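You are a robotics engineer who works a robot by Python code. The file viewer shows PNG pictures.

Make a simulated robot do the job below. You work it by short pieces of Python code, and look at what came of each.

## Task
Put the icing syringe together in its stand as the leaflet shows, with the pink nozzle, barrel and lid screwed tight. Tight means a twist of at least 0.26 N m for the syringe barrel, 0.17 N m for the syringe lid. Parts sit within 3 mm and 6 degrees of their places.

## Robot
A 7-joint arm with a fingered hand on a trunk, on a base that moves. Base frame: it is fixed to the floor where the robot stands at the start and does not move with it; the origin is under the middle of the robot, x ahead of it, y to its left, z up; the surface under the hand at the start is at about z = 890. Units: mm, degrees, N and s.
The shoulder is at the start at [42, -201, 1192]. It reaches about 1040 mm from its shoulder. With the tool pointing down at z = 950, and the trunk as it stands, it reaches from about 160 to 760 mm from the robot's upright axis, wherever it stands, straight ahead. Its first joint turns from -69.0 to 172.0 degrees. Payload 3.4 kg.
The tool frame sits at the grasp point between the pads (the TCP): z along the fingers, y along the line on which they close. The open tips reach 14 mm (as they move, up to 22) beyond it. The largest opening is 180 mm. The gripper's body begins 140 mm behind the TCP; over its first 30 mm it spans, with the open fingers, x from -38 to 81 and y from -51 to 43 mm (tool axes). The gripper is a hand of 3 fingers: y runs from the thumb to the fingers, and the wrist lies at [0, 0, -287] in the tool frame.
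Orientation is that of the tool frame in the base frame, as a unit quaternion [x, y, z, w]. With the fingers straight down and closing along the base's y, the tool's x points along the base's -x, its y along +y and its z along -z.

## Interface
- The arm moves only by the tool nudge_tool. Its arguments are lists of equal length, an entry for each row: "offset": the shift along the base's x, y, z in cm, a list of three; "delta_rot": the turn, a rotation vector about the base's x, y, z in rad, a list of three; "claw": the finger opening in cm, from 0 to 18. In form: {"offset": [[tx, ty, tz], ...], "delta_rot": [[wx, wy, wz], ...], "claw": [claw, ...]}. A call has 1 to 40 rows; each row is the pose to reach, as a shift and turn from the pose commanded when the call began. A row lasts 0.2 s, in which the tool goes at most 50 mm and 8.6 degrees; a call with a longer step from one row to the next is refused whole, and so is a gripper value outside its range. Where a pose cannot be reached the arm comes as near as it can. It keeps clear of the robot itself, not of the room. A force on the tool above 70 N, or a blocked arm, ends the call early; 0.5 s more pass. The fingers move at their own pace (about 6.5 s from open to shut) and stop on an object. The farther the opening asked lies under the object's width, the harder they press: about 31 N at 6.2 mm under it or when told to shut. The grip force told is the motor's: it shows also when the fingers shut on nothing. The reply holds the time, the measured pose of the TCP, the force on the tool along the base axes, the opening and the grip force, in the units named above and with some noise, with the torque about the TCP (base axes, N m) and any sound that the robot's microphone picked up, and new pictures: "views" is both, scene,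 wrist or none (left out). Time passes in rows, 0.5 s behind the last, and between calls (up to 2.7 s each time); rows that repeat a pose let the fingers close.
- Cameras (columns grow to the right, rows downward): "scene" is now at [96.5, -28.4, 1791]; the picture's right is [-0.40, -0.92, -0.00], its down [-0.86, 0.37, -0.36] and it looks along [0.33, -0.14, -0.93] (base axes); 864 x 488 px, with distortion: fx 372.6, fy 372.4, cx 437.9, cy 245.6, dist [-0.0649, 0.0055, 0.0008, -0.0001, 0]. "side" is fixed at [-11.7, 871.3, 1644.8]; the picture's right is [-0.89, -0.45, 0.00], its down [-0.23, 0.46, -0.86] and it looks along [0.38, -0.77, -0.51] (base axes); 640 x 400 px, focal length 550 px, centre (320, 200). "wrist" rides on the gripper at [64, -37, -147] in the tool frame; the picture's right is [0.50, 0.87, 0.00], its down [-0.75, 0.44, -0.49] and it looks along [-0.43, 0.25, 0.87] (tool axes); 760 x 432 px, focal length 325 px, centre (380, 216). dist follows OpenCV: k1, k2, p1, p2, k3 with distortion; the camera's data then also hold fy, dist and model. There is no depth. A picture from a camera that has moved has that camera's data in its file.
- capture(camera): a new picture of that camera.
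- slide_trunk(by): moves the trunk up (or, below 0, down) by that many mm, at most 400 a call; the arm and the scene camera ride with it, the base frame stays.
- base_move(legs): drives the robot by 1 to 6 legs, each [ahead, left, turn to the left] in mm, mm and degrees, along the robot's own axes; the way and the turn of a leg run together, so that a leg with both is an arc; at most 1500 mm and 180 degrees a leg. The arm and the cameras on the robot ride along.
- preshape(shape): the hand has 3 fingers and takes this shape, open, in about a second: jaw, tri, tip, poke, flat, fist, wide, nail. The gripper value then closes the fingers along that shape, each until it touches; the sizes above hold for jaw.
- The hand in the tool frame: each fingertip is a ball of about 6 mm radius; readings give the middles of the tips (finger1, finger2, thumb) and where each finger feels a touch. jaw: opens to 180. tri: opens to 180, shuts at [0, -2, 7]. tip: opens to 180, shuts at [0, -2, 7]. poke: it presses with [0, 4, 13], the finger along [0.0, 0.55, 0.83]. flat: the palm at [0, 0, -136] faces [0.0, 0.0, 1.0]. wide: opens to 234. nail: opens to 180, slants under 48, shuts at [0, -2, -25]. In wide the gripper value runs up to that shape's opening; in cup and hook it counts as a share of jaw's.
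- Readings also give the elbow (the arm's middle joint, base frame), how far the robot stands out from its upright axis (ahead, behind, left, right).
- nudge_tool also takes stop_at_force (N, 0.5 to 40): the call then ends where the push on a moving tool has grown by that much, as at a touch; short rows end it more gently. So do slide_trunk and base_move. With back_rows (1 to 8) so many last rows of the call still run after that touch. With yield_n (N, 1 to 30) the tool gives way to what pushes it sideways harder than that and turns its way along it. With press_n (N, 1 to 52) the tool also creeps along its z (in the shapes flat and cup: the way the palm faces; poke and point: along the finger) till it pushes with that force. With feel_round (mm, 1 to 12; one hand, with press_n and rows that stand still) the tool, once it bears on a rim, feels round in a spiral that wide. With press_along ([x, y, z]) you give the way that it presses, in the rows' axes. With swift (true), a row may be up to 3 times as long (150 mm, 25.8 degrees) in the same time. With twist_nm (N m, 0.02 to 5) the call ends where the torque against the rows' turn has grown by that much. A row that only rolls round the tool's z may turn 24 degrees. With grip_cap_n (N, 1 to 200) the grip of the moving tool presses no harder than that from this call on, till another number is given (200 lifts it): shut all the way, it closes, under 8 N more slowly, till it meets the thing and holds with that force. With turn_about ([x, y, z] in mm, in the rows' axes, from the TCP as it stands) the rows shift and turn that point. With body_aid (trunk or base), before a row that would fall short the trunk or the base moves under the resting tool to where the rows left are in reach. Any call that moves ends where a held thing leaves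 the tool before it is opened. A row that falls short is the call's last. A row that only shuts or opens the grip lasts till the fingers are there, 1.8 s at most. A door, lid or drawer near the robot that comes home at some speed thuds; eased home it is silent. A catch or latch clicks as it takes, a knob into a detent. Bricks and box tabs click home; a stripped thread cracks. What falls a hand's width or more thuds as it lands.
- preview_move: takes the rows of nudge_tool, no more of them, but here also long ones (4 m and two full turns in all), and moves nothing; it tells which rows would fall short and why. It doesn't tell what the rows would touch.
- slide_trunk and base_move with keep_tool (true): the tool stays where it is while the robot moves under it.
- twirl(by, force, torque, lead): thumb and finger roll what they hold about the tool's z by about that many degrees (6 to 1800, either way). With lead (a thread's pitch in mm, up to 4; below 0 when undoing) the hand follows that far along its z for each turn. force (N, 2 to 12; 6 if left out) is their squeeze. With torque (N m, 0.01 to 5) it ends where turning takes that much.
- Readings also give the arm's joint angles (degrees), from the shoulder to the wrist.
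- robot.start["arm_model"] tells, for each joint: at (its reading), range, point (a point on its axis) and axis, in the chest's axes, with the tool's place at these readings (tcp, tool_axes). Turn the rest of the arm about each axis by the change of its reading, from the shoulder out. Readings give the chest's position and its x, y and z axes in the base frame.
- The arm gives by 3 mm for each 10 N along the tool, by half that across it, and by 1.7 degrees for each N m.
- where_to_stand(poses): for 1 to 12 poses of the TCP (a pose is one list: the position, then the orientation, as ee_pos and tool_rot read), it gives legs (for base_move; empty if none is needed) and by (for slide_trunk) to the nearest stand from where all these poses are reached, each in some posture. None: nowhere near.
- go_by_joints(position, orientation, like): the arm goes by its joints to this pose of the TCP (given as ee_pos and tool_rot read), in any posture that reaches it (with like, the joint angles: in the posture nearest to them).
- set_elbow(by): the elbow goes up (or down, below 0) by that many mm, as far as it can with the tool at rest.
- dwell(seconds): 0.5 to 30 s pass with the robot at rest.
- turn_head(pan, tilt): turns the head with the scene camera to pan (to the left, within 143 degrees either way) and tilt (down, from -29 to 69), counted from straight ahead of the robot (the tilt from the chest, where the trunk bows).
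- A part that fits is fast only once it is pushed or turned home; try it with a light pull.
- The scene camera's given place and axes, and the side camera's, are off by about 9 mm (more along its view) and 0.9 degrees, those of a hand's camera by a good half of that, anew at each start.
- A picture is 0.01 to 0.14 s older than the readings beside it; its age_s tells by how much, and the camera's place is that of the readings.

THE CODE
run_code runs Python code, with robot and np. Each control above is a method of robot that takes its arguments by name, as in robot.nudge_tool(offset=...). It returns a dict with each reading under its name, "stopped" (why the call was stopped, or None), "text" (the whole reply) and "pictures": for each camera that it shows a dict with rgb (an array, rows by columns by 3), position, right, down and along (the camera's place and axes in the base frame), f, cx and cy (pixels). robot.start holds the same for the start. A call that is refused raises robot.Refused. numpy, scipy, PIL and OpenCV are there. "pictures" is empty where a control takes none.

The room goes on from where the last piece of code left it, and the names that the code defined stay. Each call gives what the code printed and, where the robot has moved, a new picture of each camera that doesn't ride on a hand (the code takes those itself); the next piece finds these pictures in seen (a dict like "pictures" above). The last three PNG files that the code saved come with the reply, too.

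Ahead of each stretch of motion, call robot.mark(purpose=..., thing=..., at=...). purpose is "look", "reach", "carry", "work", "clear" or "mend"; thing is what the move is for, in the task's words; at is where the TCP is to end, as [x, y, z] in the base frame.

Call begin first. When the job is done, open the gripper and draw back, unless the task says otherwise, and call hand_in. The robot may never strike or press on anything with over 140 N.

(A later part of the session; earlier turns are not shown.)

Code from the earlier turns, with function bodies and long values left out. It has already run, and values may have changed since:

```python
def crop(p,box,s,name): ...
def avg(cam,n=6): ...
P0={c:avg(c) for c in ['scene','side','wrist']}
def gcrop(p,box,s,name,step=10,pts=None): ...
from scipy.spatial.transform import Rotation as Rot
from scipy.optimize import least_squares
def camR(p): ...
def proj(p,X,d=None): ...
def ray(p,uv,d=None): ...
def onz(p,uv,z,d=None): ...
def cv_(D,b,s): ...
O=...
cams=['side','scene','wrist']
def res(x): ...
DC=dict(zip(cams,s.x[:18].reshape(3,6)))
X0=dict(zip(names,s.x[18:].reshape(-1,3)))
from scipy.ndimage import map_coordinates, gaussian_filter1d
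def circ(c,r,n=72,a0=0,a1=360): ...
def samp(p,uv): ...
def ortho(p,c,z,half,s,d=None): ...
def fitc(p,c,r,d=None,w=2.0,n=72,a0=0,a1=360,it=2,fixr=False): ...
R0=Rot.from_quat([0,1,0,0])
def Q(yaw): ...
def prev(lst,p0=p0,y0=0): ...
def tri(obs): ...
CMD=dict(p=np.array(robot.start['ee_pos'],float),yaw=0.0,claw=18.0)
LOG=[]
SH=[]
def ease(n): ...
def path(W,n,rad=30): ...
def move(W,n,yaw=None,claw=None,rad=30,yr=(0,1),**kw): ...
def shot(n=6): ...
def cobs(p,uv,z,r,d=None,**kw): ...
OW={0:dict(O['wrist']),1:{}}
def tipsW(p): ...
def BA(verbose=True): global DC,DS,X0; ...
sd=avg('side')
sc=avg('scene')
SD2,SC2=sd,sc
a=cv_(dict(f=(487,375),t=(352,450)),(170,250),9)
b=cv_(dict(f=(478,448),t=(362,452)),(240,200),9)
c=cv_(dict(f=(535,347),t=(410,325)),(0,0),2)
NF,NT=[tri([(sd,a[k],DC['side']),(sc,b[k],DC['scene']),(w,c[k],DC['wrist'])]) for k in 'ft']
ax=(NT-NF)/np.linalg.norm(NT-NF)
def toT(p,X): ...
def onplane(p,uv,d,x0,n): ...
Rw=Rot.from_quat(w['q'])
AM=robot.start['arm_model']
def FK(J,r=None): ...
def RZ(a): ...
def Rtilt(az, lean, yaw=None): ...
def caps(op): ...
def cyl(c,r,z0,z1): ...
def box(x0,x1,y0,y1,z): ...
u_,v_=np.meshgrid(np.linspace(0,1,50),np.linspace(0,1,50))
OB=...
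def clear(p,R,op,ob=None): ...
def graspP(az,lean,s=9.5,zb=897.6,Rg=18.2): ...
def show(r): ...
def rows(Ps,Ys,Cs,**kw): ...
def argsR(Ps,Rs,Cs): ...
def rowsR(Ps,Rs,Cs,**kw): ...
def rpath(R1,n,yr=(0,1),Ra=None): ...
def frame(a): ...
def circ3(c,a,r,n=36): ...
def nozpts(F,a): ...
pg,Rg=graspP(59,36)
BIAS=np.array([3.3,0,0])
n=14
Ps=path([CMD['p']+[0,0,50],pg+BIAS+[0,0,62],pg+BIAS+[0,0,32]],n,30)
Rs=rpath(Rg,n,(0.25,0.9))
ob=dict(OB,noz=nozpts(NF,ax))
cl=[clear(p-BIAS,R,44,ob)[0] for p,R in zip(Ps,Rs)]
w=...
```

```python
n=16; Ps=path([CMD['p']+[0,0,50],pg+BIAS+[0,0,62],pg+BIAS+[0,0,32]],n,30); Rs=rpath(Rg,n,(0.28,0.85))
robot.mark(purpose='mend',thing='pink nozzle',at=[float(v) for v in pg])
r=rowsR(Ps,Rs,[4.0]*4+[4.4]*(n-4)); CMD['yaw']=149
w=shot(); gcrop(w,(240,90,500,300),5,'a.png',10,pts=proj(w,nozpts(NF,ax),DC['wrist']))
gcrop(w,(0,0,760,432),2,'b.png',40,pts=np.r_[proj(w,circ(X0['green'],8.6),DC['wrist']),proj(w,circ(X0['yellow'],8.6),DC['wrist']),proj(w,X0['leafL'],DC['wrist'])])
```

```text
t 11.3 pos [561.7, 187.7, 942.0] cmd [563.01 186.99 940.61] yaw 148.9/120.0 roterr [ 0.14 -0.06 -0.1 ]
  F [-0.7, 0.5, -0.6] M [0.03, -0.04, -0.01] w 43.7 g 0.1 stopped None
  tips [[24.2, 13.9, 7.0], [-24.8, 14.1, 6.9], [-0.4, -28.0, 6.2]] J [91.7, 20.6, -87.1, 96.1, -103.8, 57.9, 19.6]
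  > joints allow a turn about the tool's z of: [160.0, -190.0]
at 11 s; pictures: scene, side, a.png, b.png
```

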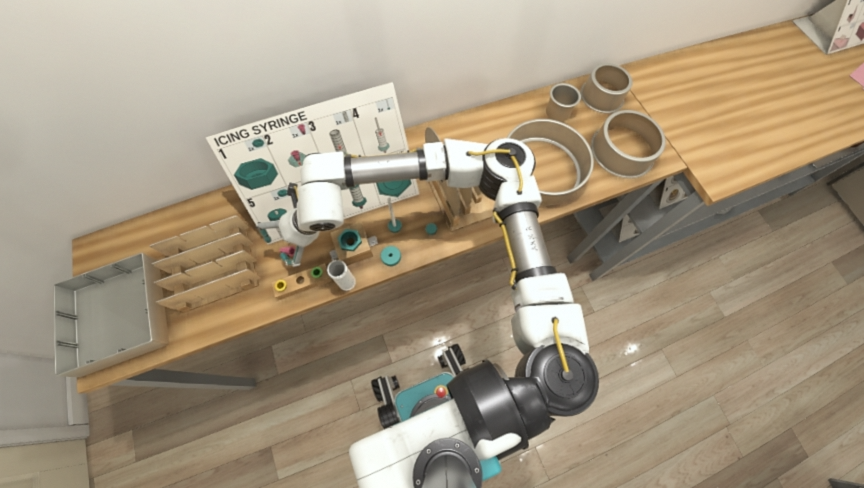

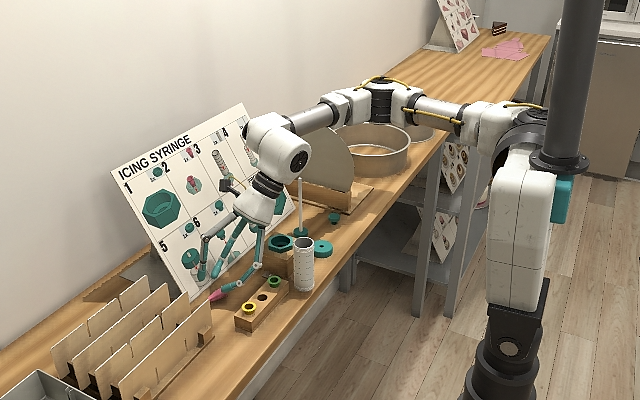

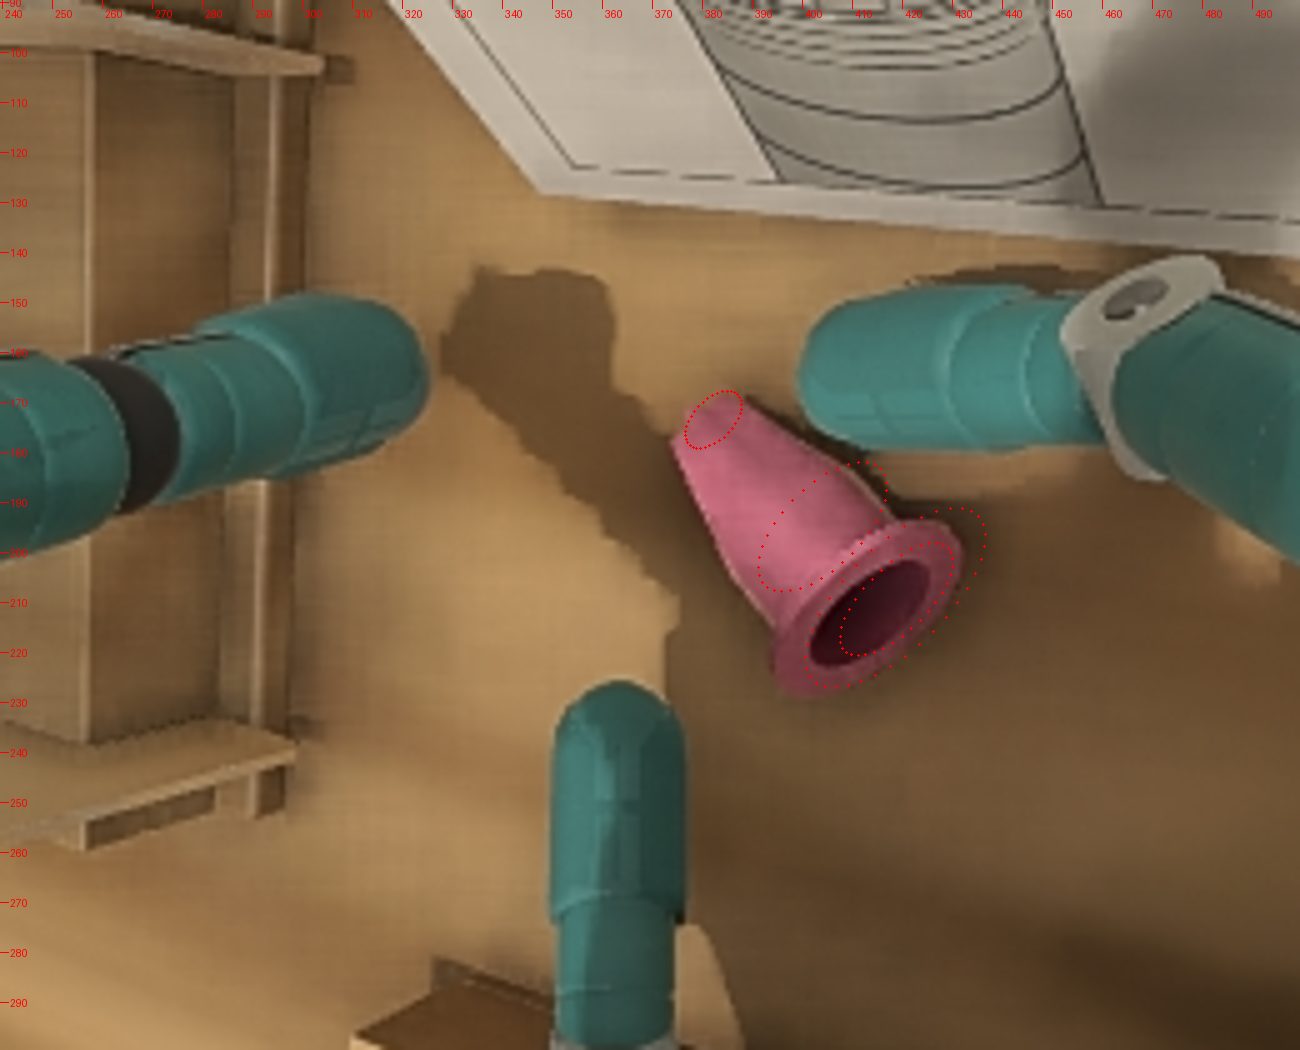

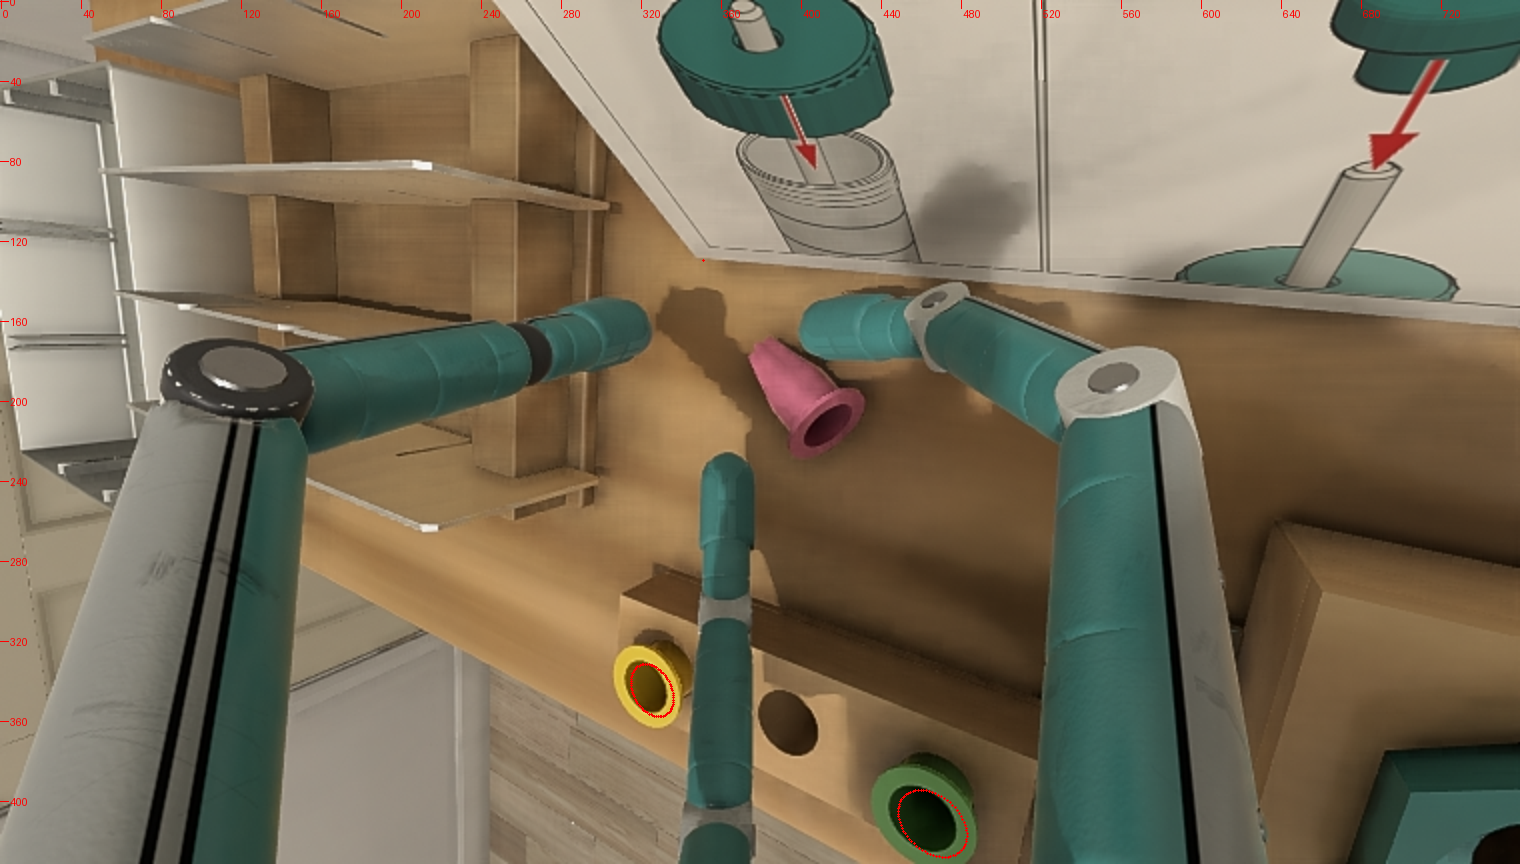

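```python
print(len(SH),[robot.capture(camera='wrist')['pictures']['wrist']['position'] for _ in range(3)])
d=DC['wrist']
OW[3]=cv_(dict(sFL=(961,178),sNR=(1439,335),hF=(1224,123),hFR=(1400,127),hNR=(1408,279),hN=(1277,402),hFL=(1093,272),tab=(876,289),rFR=(891,459),leafL=(268,292)),(0,0),2)
for k,r_ in [('green',8.6),('yellow',8.6),('ring',21.3),('rhole',10.4)]:
    OW[3][k]=cobs(SH[3],proj(SH[3],X0[k],d)[0],X0[k][2],r_,d,w=1.5,it=3)
OW[4]=cv_(dict(sFL=(1322,591),hFL=(1409,792),leafL=(696,257),hole=(788,722)),(0,0),2)
for k,uv,r_ in [('green',(461.5,407.5),8.6),('yellow',(323,343),8.6)]:
    OW[4][k]=cobs(SH[4],uv,X0[k][2],r_,d,w=1.5,it=3)
OW[4].update(cv_(dict(nf=(869,612)),(240,90),5)); OW[3].update(nf=np.array([265.3,173.0]))
BA()
```

```text
5 [array([ 588.2,  107.2, 1083.8]), array([ 588.2,  107.2, 1083.8]), array([ 588.2,  107.2, 1083.8])]
[461.87 129.08 930.12] 8.48 0.06
[464.42 218.14 929.52] 8.49 0.07
[503.23  28.64 949.82] 21.06 0.12
[502.79  28.13 932.91] 10.41 0.06
[461.19 132.12 930.12] 8.56 0.06
[463.7  222.21 929.52] 8.59 0.07
cost 54.35041918087104 226
{'side': array([-2.3 ,  1.84, -4.38,  0.03,  0.2 , -0.22]), 'scene': array([-2.64, -4.5 , -2.04,  0.63,  0.43, -0.79]), 'wrist': array([7.45, 3.08, 0.31, 0.39, 0.39, 0.01])} [0.51 0.63 0.96 0.14 0.11 0.19]
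[[-0.13 -0.1  -0.    0.02 -0.03  0.04]
 [-0.09  0.12  0.12  0.04 -0.01 -0.01]
 [-0.27  0.47  0.13 -0.07 -0.03 -0.01]
 [ 0.47 -0.24 -0.32 -0.    0.06 -0.02]]
pink [523.63 133.03 927.9 ] [0.45 0.48 1.21]
green [461.28 129.17 932.78] [0.46 0.44 1.06]
yellow [463.41 219.5  932.28] [0.52 0.56 1.11]
hole [462.49 174.16 920.02] [0.48 0.5  1.13]
ring [503.55  28.18 952.43] [0.58 0.49 1.  ]
barrel [ 422.76   72.86 1002.7 ] [0.5  0.52 1.62]
lid [443.14 -52.81 907.04] [0.78 0.66 1.17]
knob [ 468.74 -175.3   912.94] [1.35 1.56 2.72]
rod [ 519.36  -90.87 1049.18] [1.43 1.11 2.27]
piston [518.73 -92.82 902.24] [1.3  1.03 2.47]
sFL [544.14  66.73 940.52] [0.51 0.46 1.12]
sFR [542.42 -13.04 941.81] [0.68 0.61 1.12]
sNL [464.76  68.43 942.85] [0.66 0.56 1.7 ]
leafR [ 584.04 -187.16  897.89] [2.24 2.28 3.07]
hF [533.11  27.22 951.84] [0.6  0.54 1.07]
hFL [519.09  53.74 952.05] [0.54 0.47 1.03]
hN [473.34  28.4  952.06] [0.59 0.51 1.  ]
hNR [487.9    2.36 951.73] [0.64 0.54 1.  ]
hFR [517.58   1.64 952.01] [0.64 0.54 1.  ]
tab [516.57  89.12 895.15] [0.52 0.43 1.35]
sNR [462.39 -10.97 940.56] [0.66 0.56 1.01]
rFR [480.56 105.84 920.6 ] [0.5  0.42 1.14]
rhole [503.45  27.95 935.91] [0.59 0.49 1.05]
leafL [599.45 232.32 897.87] [0.53 1.28 1.88]
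nf [554.59 170.45 918.57] [0.78 1.98 4.12]
tips [-0.55 -0.93  0.67 -2.24  2.05  0.72]
at 11 s; pictures: none, as the robot has not moved
```

```python
OW[4].pop('nf');OW[3].pop('nf'); BA(False)
def dirv(az,el): az,el=np.radians([az,el]); return np.array([np.cos(az)*np.cos(el),np.sin(az)*np.cos(el),np.sin(el)])
def edges3(p,c,a,r,d,w=1.5,n=48):
    u,v=frame(a);E=[]
    for th in np.linspace(0,2*np.pi,n,endpoint=False):
        t=np.linspace(r-w-1,r+w+1,81); X=c+t[:,None]*(np.cos(th)*u+np.sin(th)*v); uv=proj(p,X,d)
        g=np.linalg.norm(gaussian_filter1d(samp(p,uv),5,axis=0,order=1),axis=1); E.append(uv[np.argmax(g*(abs(t-r)<=w))])
    return np.array(E)
def fit3(p,c,a,r,d,it=3,w=1.5):
    c=np.array(c,float);a=np.array(a,float)
    for _ in range(it):
        E=edges3(p,c,a,r,d,w); u,v=frame(a)
        def f(x):
            aa=a+x[3]*u+x[4]*v; return np.linalg.norm(onplane(p,E,d,x[:3],aa)-x[:3],axis=1)-r
        s=least_squares(f,np.r_[c,0,0],loss='cauchy',f_scale=.15); c=s.x[:3]; a=a+s.x[3]*u+s.x[4]*v; a/=np.linalg.norm(a)
    return c,a,np.median(abs(s.fun))
w=SH[4];d=DC['wrist']
print([fitc(SH[i],X0['green'],8.5,DS[i],w=1.5) for i in (1,3,4)])
c0=onz(w,(413.3,211.9),903.5,d)[0]; t0=onz(w,(381.3,173.5),895.2,d)[0]
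print(c0,t0,np.linalg.norm(t0-c0),np.degrees(np.arctan2(*(t0-c0)[1::-1])))
c,a,e=fit3(w,c0,ax,8.5,d); print(c,np.degrees(np.arctan2(a[1],a[0])),np.degrees(np.arcsin(a[2])),e)
a_=cv_(dict(f=(487,375),t=(352,450)),(170,250),9)
print(tri([(SD2,a_['f'],DC['side']),(w,(413.3,211.9),d)]),tri([(SD2,a_['t'],DC['side']),(w,(381.3,173.5),d)]))
NF=c0;NT=t0;ax=(NT-NF)/np.linalg.norm(NT-NF)
gcrop(w,(350,150,450,240),10,'a.png',10,pts=proj(w,nozpts(NF,ax),d))
gcrop(SD2,(195,275,240,310),20,'b.png',10,pts=proj(SD2,nozpts(NF,ax),DC['side']))
print(X0['ring'],X0['rhole'],X0['hole'],X0['tab'])
```

```text
cost 54.13193228879865 222
{'side': array([-2.31,  1.8 , -4.34,  0.03,  0.2 , -0.22]), 'scene': array([-2.62, -4.49, -2.05,  0.63,  0.43, -0.78]), 'wrist': array([7.45, 3.06, 0.29, 0.39, 0.39, 0.01])} [0.51 0.63 0.96 0.14 0.11 0.19]
[[-0.13 -0.1  -0.    0.02 -0.03  0.04]
 [-0.09  0.12  0.12  0.04 -0.01 -0.01]
 [-0.27  0.46  0.13 -0.07 -0.03 -0.01]
 [ 0.46 -0.24 -0.31 -0.01  0.06 -0.02]]
tips [-0.55 -0.92  0.69 -2.24  2.07  0.74]
[(array([461.13, 129.38, 932.81]), np.float64(8.614752069359131), np.float64(0.06758908419847742)), (array([461.34, 129.25, 932.81]), np.float64(8.559703758127627), np.float64(0.06414202090557364)), (array([461.32, 129.08, 932.81]), np.float64(8.59828632638091), np.float64(0.06050480896296584))]
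[551.22 177.84 903.5 ] [571.33 206.44 895.2 ] 35.93035293492594 54.886240073389565
[551.84 175.45 908.47] 55.44431641799852 -14.618540707569979 0.11069991735557139
[552.07 178.02 904.29] [571.37 205.96 896.  ]
[503.57  28.18 952.43] [503.47  27.95 935.92] [462.5  174.16 920.07] [516.59  89.12 895.16]
at 11 s; pictures: a.png, b.png
```

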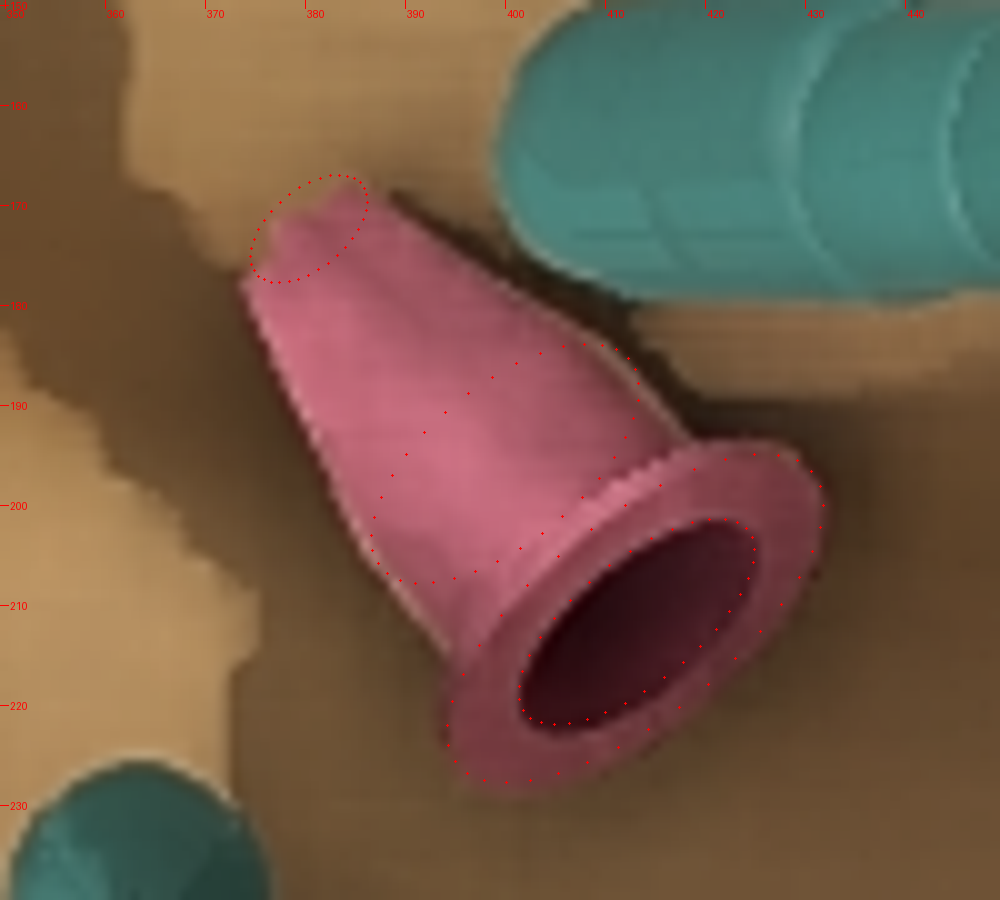

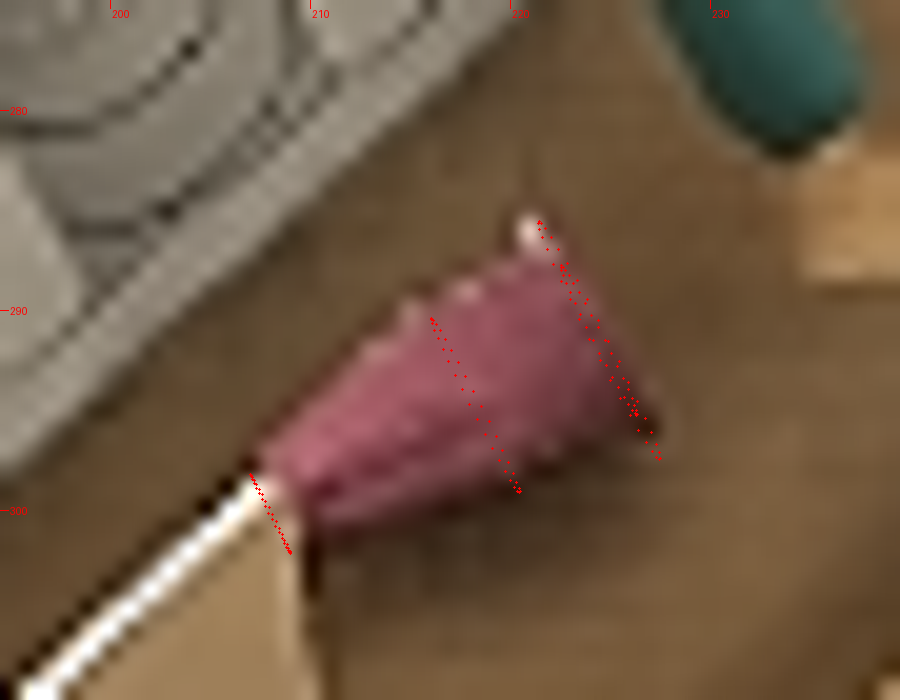

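```python
NF=np.array([551.7,177.6,904.3]); ax=dirv(55,-13.5)
OB.update(green=cyl(X0['green'],13.7,920,933),yellow=cyl(X0['yellow'],13.7,920,933),rack=box(442,483,106,243,920.5),stand=box(462,544,-12,68,941.5),ring=cyl(X0['ring'],30,941,952.5),barrel=cyl(X0['barrel'],21,890,1003),rod=cyl(X0['rod'],4,890,1050),lid=cyl(X0['lid'],25,890,908),knob=cyl(X0['knob'],14.5,890,913))
pg,Rg=graspP(55,36,s=10.3,zb=901.3); print(pg,clear(pg,Rg,44)[:3])
BIAS=np.array([1.7,-.7,-.7]); n=8
robot.mark(purpose='mend',thing='pink nozzle',at=[float(v) for v in pg])
r=rowsR(path([pg+BIAS+[0,0,20],pg+BIAS],n,8),rpath(Rg,n,(0,.5)),[4.4]*n,stop_at_force=6); CMD['yaw']=145
w=shot(); gcrop(w,(280,120,460,280),6,'a.png',10,pts=np.r_[proj(w,nozpts(NF,ax),DC['wrist']),proj(w,tipsW(w),DC['wrist'])])
sd=avg('side'); gcrop(sd,(180,240,290,330),9,'b.png',10)
```

```text
[559.31 188.46 912.31] [(7.5, 'rack', 'f2d'), (14.6, 'leaf', 'f1d'), (18.9, 'green', 'f2d')]
t 13.3 pos [559.2, 188.4, 914.0] cmd [561.01 187.76 911.61] yaw 145.2/149.0 roterr [ 0.14 -0.01  0.25]
  F [0.5, -0.2, 0.0] M [0.01, -0.01, -0.01] w 43.7 g 0.0 stopped None
  tips [[24.2, 13.9, 7.0], [-24.8, 14.1, 6.9], [-0.4, -28.0, 6.2]] J [90.7, 19.9, -89.6, 97.6, -108.9, 56.6, 27.0]
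  > joints allow a turn about the tool's z of: [190.0, -200.0]
at 13 s; pictures: scene, side, a.png, b.png
```

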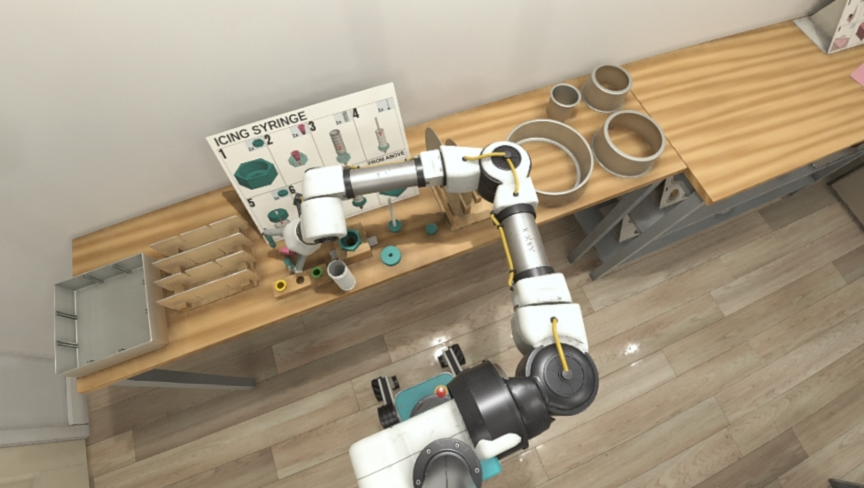

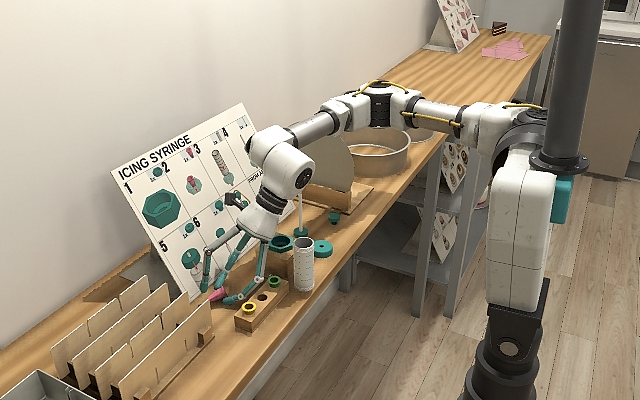

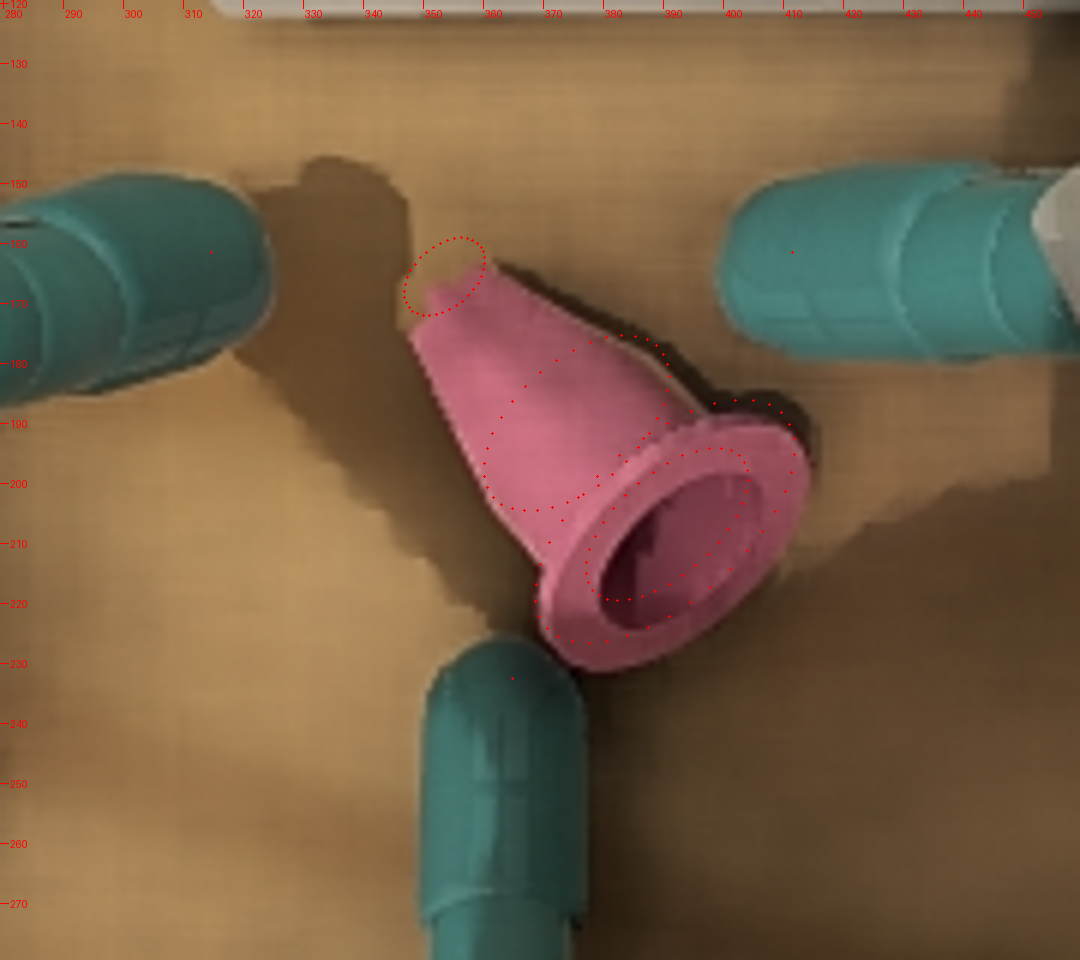

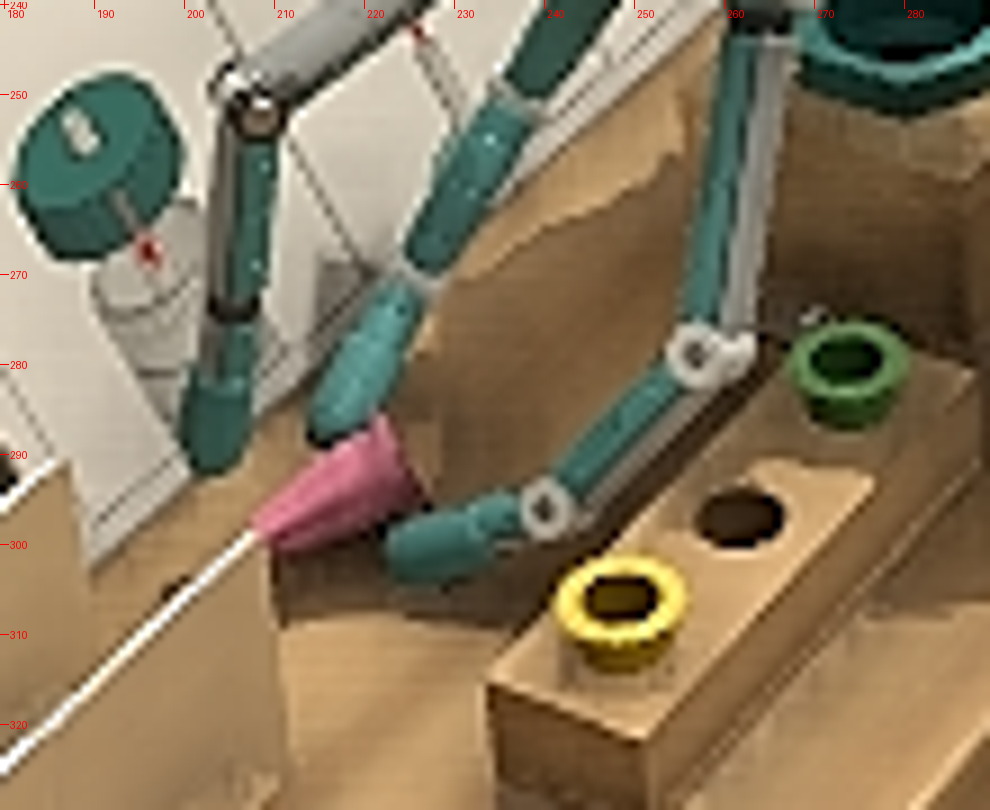

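```python
import inspect
w=SH[5];d=DC['wrist']
def tipsW(p): return p['ee']+Rot.from_quat(p['q']).apply(p['tips'])
TIPO={5:list(cv_(dict(a=(786,272),b=(503,697),c=(204,268)),(280,120),6).values())}
OW[5]={}
for k,r_ in [('yellow',8.6)]:
    OW[5][k]=cobs(w,proj(w,X0[k],d)[0]+[1,2],X0[k][2],r_,d,w=2,it=4)
OW[5].update(cv_(dict(leafL=(224,16),nf=(682,552)),(280,120),6))
OW[4].update(cv_(dict(nf=(869,612)),(240,90),5)); O['side']['nf']=np.array([224.2,291.0]); X0['nf']=NF.copy()
SGP=np.array([.6,.6,.6,.1,.1,.1])
def BA(verbose=True):
    global DC,X0,DS
    ids=sorted(OW); allo=[O['side'],O['scene']]+[OW[i] for i in ids]
    nm=[k for k in dict.fromkeys(sum([list(o) for o in allo],[])) if sum(k in o for o in allo)>=2]
    n0=18+6*len(ids)
    def res(x):
        D=x[:18].reshape(3,6); E=x[18:n0].reshape(-1,6); X=dict(zip(nm,x[n0:].reshape(-1,3))); r=[]
        for i,c in enumerate(cams):
            r+=list(D[i]/(np.array([6,6,9,.6,.6,.6])*(0.7 if c=='wrist' else 1)))
            if c!='wrist':
                ks=[k for k in O[c] if k in X]; r+=list(((proj(P0[c],[X[k] for k in ks],D[i])-[O[c][k] for k in ks])/0.5).ravel())
        for j,i in enumerate(ids):
            r+=list(E[j]/SGP)
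            ks=[k for k in OW[i] if k in X]; r+=list(((proj(SH[i],[X[k] for k in ks],D[2]+E[j])-[OW[i][k] for k in ks])/0.35).ravel())
            if i in TIPO: r+=list(((proj(SH[i],tipsW(SH[i]),D[2])-TIPO[i])/0.9).ravel())
        return np.array(r)
    x0=np.r_[np.zeros(n0),np.array([X0.get(k,[500,20,930]) for k in nm]).ravel()]
    s=least_squares(res,x0); s=least_squares(res,s.x,loss='soft_l1',f_scale=2)
    DC=dict(zip(cams,s.x[:18].reshape(3,6))); DS={i:DC['wrist']+e for i,e in zip(ids,s.x[18:n0].reshape(-1,6))}; X0.update(zip(nm,s.x[n0:].reshape(-1,3)))
    sg=np.sqrt(np.diag(np.linalg.inv(s.jac.T@s.jac)))
    print('cost',s.cost,len(s.fun)); print(DC,sg[12:18]); print(s.x[18:n0].reshape(-1,6))
    for k,e in zip(nm,sg[n0:].reshape(-1,3)):
        if verbose is True or (verbose and k in verbose): print(k,X0[k],e)
    for i in TIPO: print('tips',(proj(SH[i],tipsW(SH[i]),DC['wrist'])-TIPO[i]).ravel())
BA(['nf','ring','rhole','barrel','lid','tab','yellow','hole'])
d=DC['wrist']
f_=onz(w,OW[5]['nf'],X0['nf'][2],d)[0]; t_=onz(w,(354.5,169),X0['nf'][2]-8.3,d)[0]
a_=(t_-f_)/np.linalg.norm(t_-f_); print(f_,t_,np.degrees(np.arctan2(a_[1],a_[0])))
u,v=frame(a_); print('tips in nozzle frame (axial,right,down)',(tipsW(w)-f_)@np.array([a_,u,v]).T)
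```

```text
[461.11 219.16 932.31] 8.68 0.07
cost 52.710254191572574 238
{'side': array([-2.81,  2.06, -2.9 , -0.01,  0.23, -0.23]), 'scene': array([-2.28, -4.19, -1.19,  0.61,  0.43, -0.74]), 'wrist': array([7.7 , 1.96, 1.27, 0.37, 0.4 , 0.03])} [0.47 0.57 1.06 0.15 0.13 0.2 ]
[[-0.54 -0.08 -0.05 -0.01 -0.04  0.07]
 [-0.27  0.55  0.17  0.06 -0.01 -0.02]
 [-0.46  0.84  0.17 -0.08 -0.04 -0.03]
 [ 0.91  0.39 -0.31 -0.08  0.06 -0.01]
 [ 0.07 -0.97  0.1   0.06  0.01  0.01]]
yellow [463.43 219.34 931.16] [0.59 0.7  1.16]
hole [462.48 174.03 918.9 ] [0.57 0.65 1.2 ]
ring [503.5   27.97 951.03] [0.65 0.63 1.1 ]
barrel [ 422.65   72.67 1001.43] [0.59 0.66 1.66]
lid [443.05 -53.05 905.68] [0.87 0.84 1.33]
nf [551.57 176.79 902.66] [0.54 0.79 1.55]
tab [516.56  89.   893.84] [0.59 0.57 1.43]
rhole [503.4   27.75 934.52] [0.67 0.63 1.15]
tips [ 0.21 -1.28  0.62 -0.37 -0.15  0.64]
[550.33 176.85 902.66] [571.32 206.95 894.36] 55.11255262572639
tips in nozzle frame (axial,right,down) [[  7.88  24.87   0.82]
 [  7.55 -24.13   0.88]
 [ 34.78   0.22 -31.28]]
at 13 s; pictures: none, as the robot has not moved
```

```python
robot.mark(purpose='mend',thing='pink nozzle',at=[559.0,188.2,910.4])
p=CMD['p'].copy(); e=np.array([-.2,-.3,-3.7])
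r=rowsR([p+e*k for k in (.3,.7,1,1,1,1)],[CMD['R']]*6,[3.8,3.3,2.9,2.6,0,0],grip_cap_n=6)
w=shot(); gcrop(w,(280,120,460,280),6,'a.png',10,pts=proj(w,tipsW(w),DC['wrist']))
sd=avg('side'); gcrop(sd,(180,240,290,330),9,'b.png',10)
```

```text
t 15.8 pos [557.8, 187.7, 908.9] cmd [560.81 187.46 907.91] yaw 145.1/145.0 roterr [0.38 0.02 0.31]
  F [0.4, -0.5, 1.8] M [-0.02, 0.0, 0.01] w 15.6 g 3.8 stopped None
  tips [[13.3, 7.4, 6.4], [-14.0, 7.8, 6.0], [0.3, -8.2, 5.5]] J [90.3, 19.9, -89.7, 97.5, -109.4, 56.3, 27.1]
  > mean force: [0.05, 0.16, 0.94]
  > touch: [[9.3, 7.0, 5.4], [-11.0, 7.9, 5.6], [1.0, -3.1, 7.7]]
  > joints allow a turn about the tool's z of: [190.0, -200.0]
at 16 s; pictures: scene, side, a.png, b.png
```

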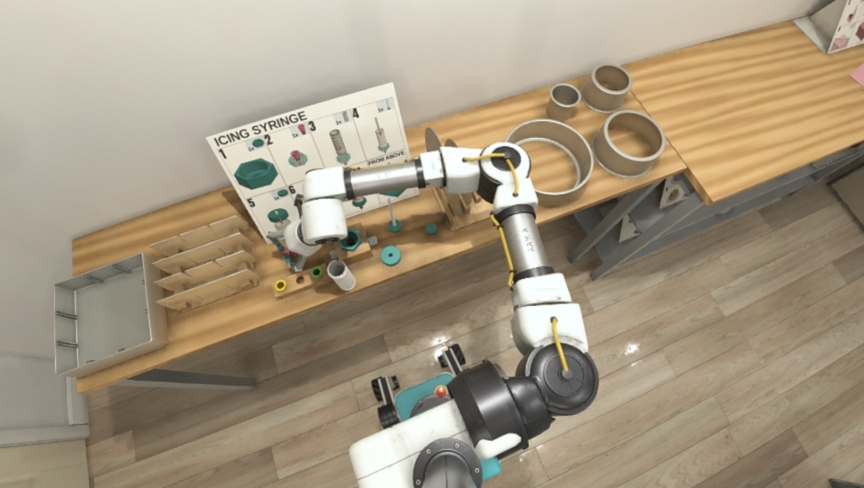

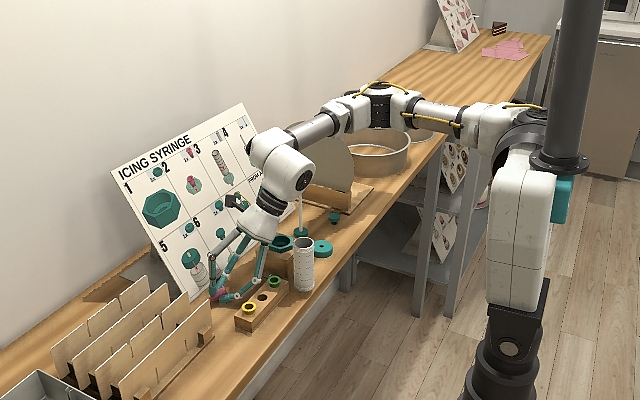

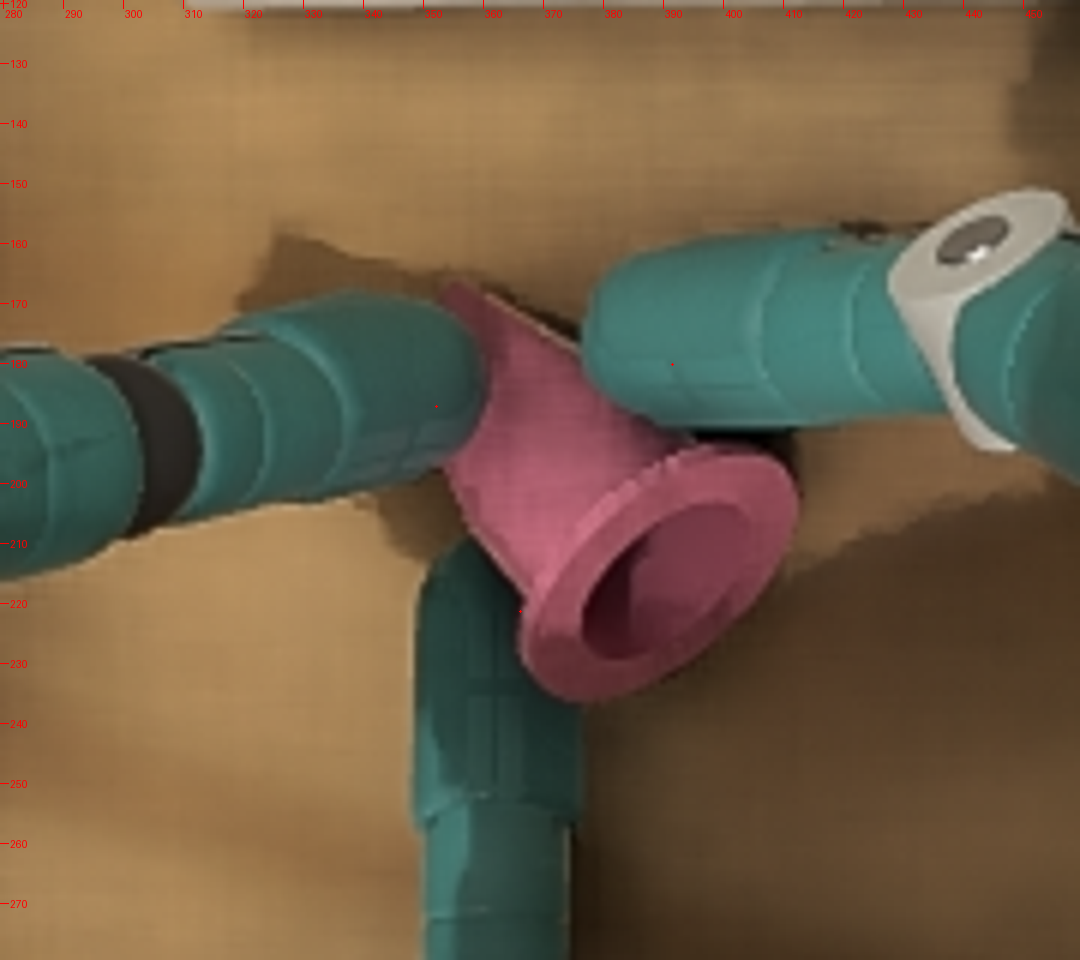

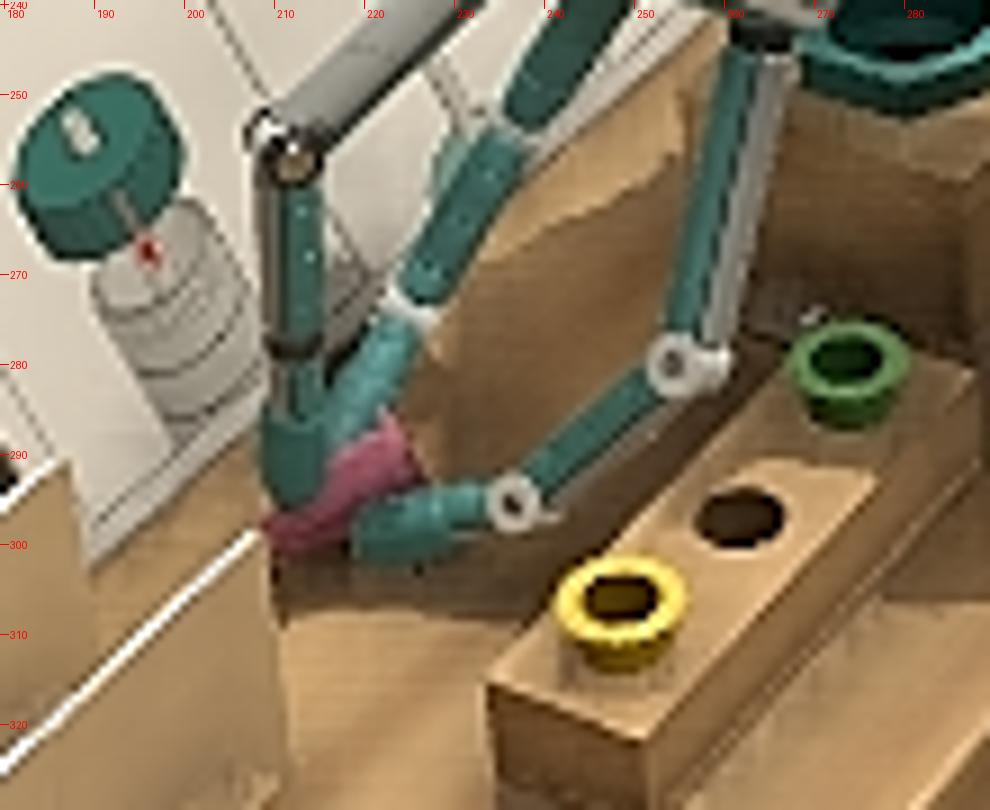

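```python
robot.mark(purpose='carry',thing='pink nozzle',at=[503.5,28,965])
r=move([CMD['p']+[0,0,40],CMD['p']+[-15,-25,85]],10,rad=25)
w=shot(); gcrop(w,(280,120,460,280),6,'a.png',10,pts=proj(w,tipsW(w),DC['wrist']))
sd=avg('side'); gcrop(sd,(180,190,290,290),9,'b.png',10)
```

```text
t 18.2 pos [543.6, 161.2, 994.9] cmd [545.81 162.46 992.91] yaw 145.1/145.0 roterr [0.38 0.02 0.31]
  F [-0.8, -0.5, 0.5] M [0.03, 0.0, 0.03] w 15.6 g 4.9 stopped None
  tips [[14.7, 7.3, 6.8], [-14.0, 7.8, 6.0], [0.3, -8.2, 5.5]] J [96.3, 24.1, -84.6, 102.5, -102.0, 62.7, 26.4]
  > touch: [[10.2, 6.8, 6.4], [-10.3, 8.1, 6.2], [-0.1, -4.8, 8.9]]
  > joints allow a turn about the tool's z of: [150.0, -200.0]
at 18 s; pictures: scene, side, a.png, b.png
```

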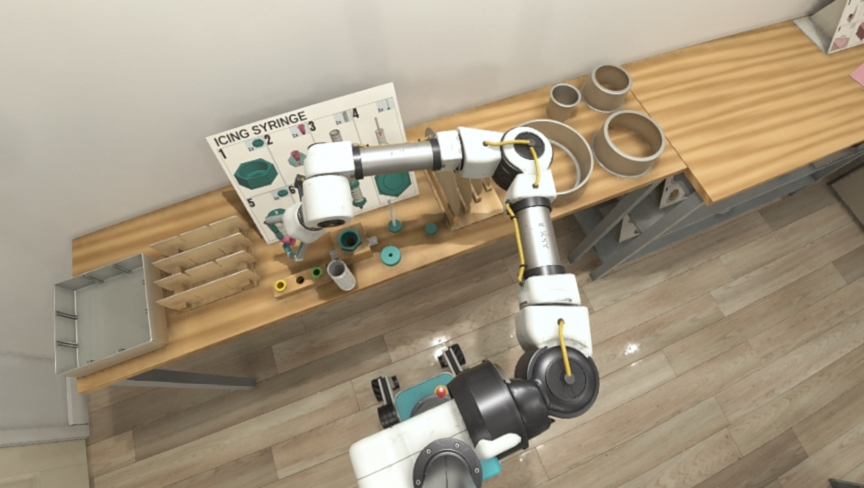

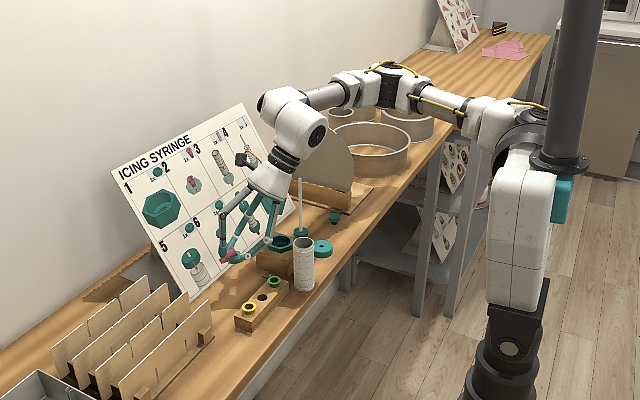

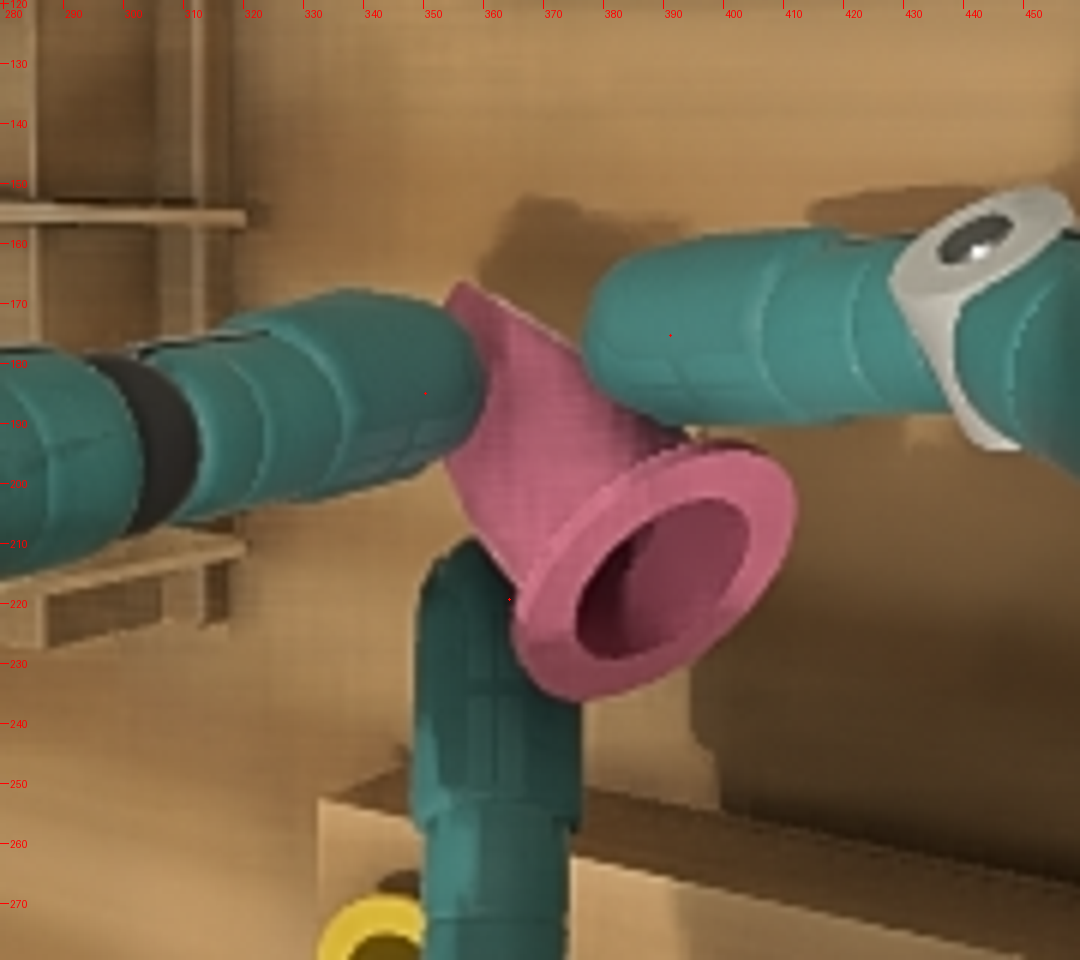

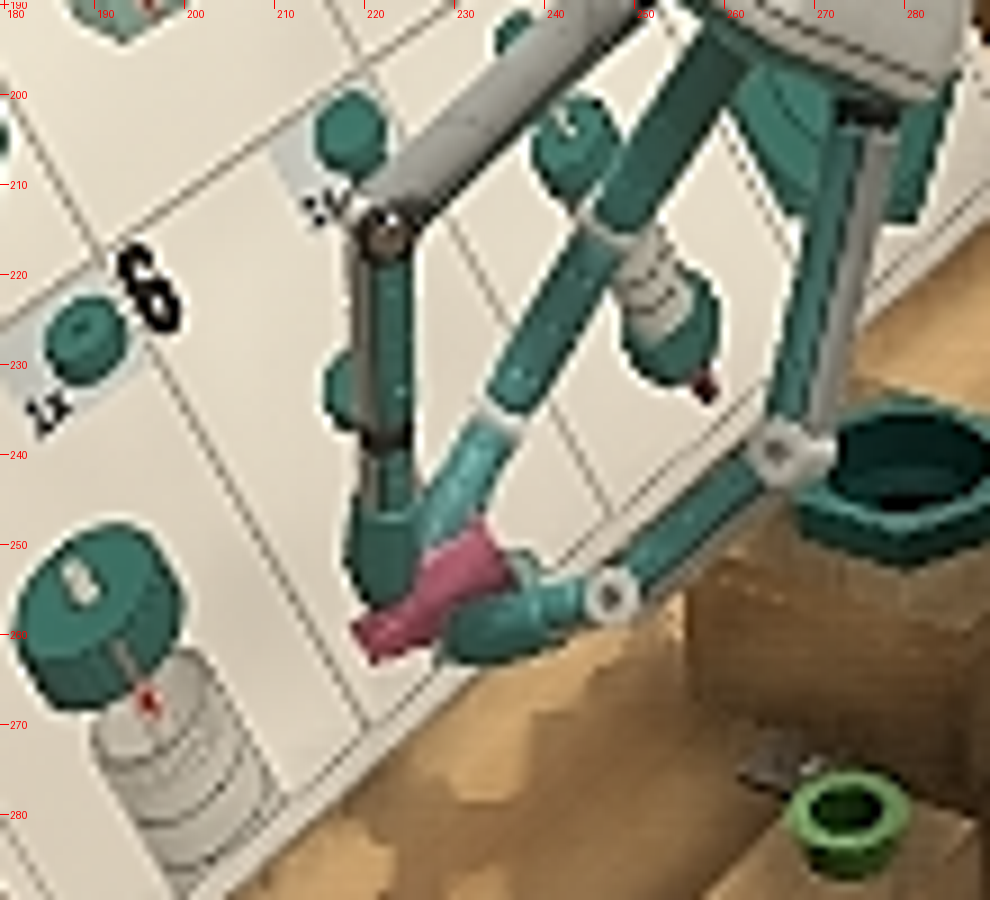

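```python
d=DC['wrist']
a_=cv_(dict(f=(497,551),t=(366,643)),(180,190),9)
f_=tri([(sd,a_['f'],DC['side']),(w,(390,215.8),d)]); print('flange',toT(w,f_))
Rw=Rot.from_quat(w['q']); print('flange on x=0',toT(w,onplane(w,(390,215.8),d,w['ee'],Rw.apply([1,0,0]))),'tip side',toT(w,onplane(sd,a_['t'],DC['side'],w['ee'],Rw.apply([1,0,0]))),'fl side',toT(w,onplane(sd,a_['f'],DC['side'],w['ee'],Rw.apply([1,0,0]))))
c,a,e=fit3(w,f_,dirv(55,-17),8.6,d); print(toT(w,c),Rw.inv().apply(a),e)
RING=np.array([503.5,27.9,951.2]); ut=dirv(211,0)
pe=RING+ut*5; pe[2]=1000; BIAS=np.array([2.5,0,-1.])
n=24; Ps=path([[520,90,1025],pe+BIAS+[0,0,22],pe+BIAS],n,40)
t=np.clip(np.arange(1,n+1)/(n-1),0,1); e=.6*t+.4*(.5-.5*np.cos(np.pi*t)); e2=.5-.5*np.cos(np.pi*np.clip(t/.7,0,1))
Rs=[Rtilt(55,36*(1-k2),145+156*k) for k,k2 in zip(e,e2)]
print('step',max(np.degrees((b*a.inv()).magnitude()) for a,b in zip([CMD['R']]+Rs[:-1],Rs)))
cl=[clear(p-BIAS,R,20)[0] for p,R in zip(Ps,Rs)]; print(min(cl))
print(robot.preview_move(**argsR(Ps,Rs,[0]*n))['text'])
```

```text
flange [ 1.01 13.63 -6.09]
flange on x=0 [[ 0.   14.95 -5.38]] tip side [[-0.   -5.8  23.98]] fl side [[-0.   11.66 -6.18]]
[ 0.43 14.41 -6.38] [ 0.42 -0.9  -0.13] 0.053706822278928534
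step 8.852818704577617
(34.0, 'ring', 'thd')
every row is in reach
fingertips at the last pose, as now bent (base frame): [[499.0, 41.0, 994.0], [514.0, 18.0, 995.0], [494.0, 22.0, 995.0]]
at 18 s; pictures: scene, side
```

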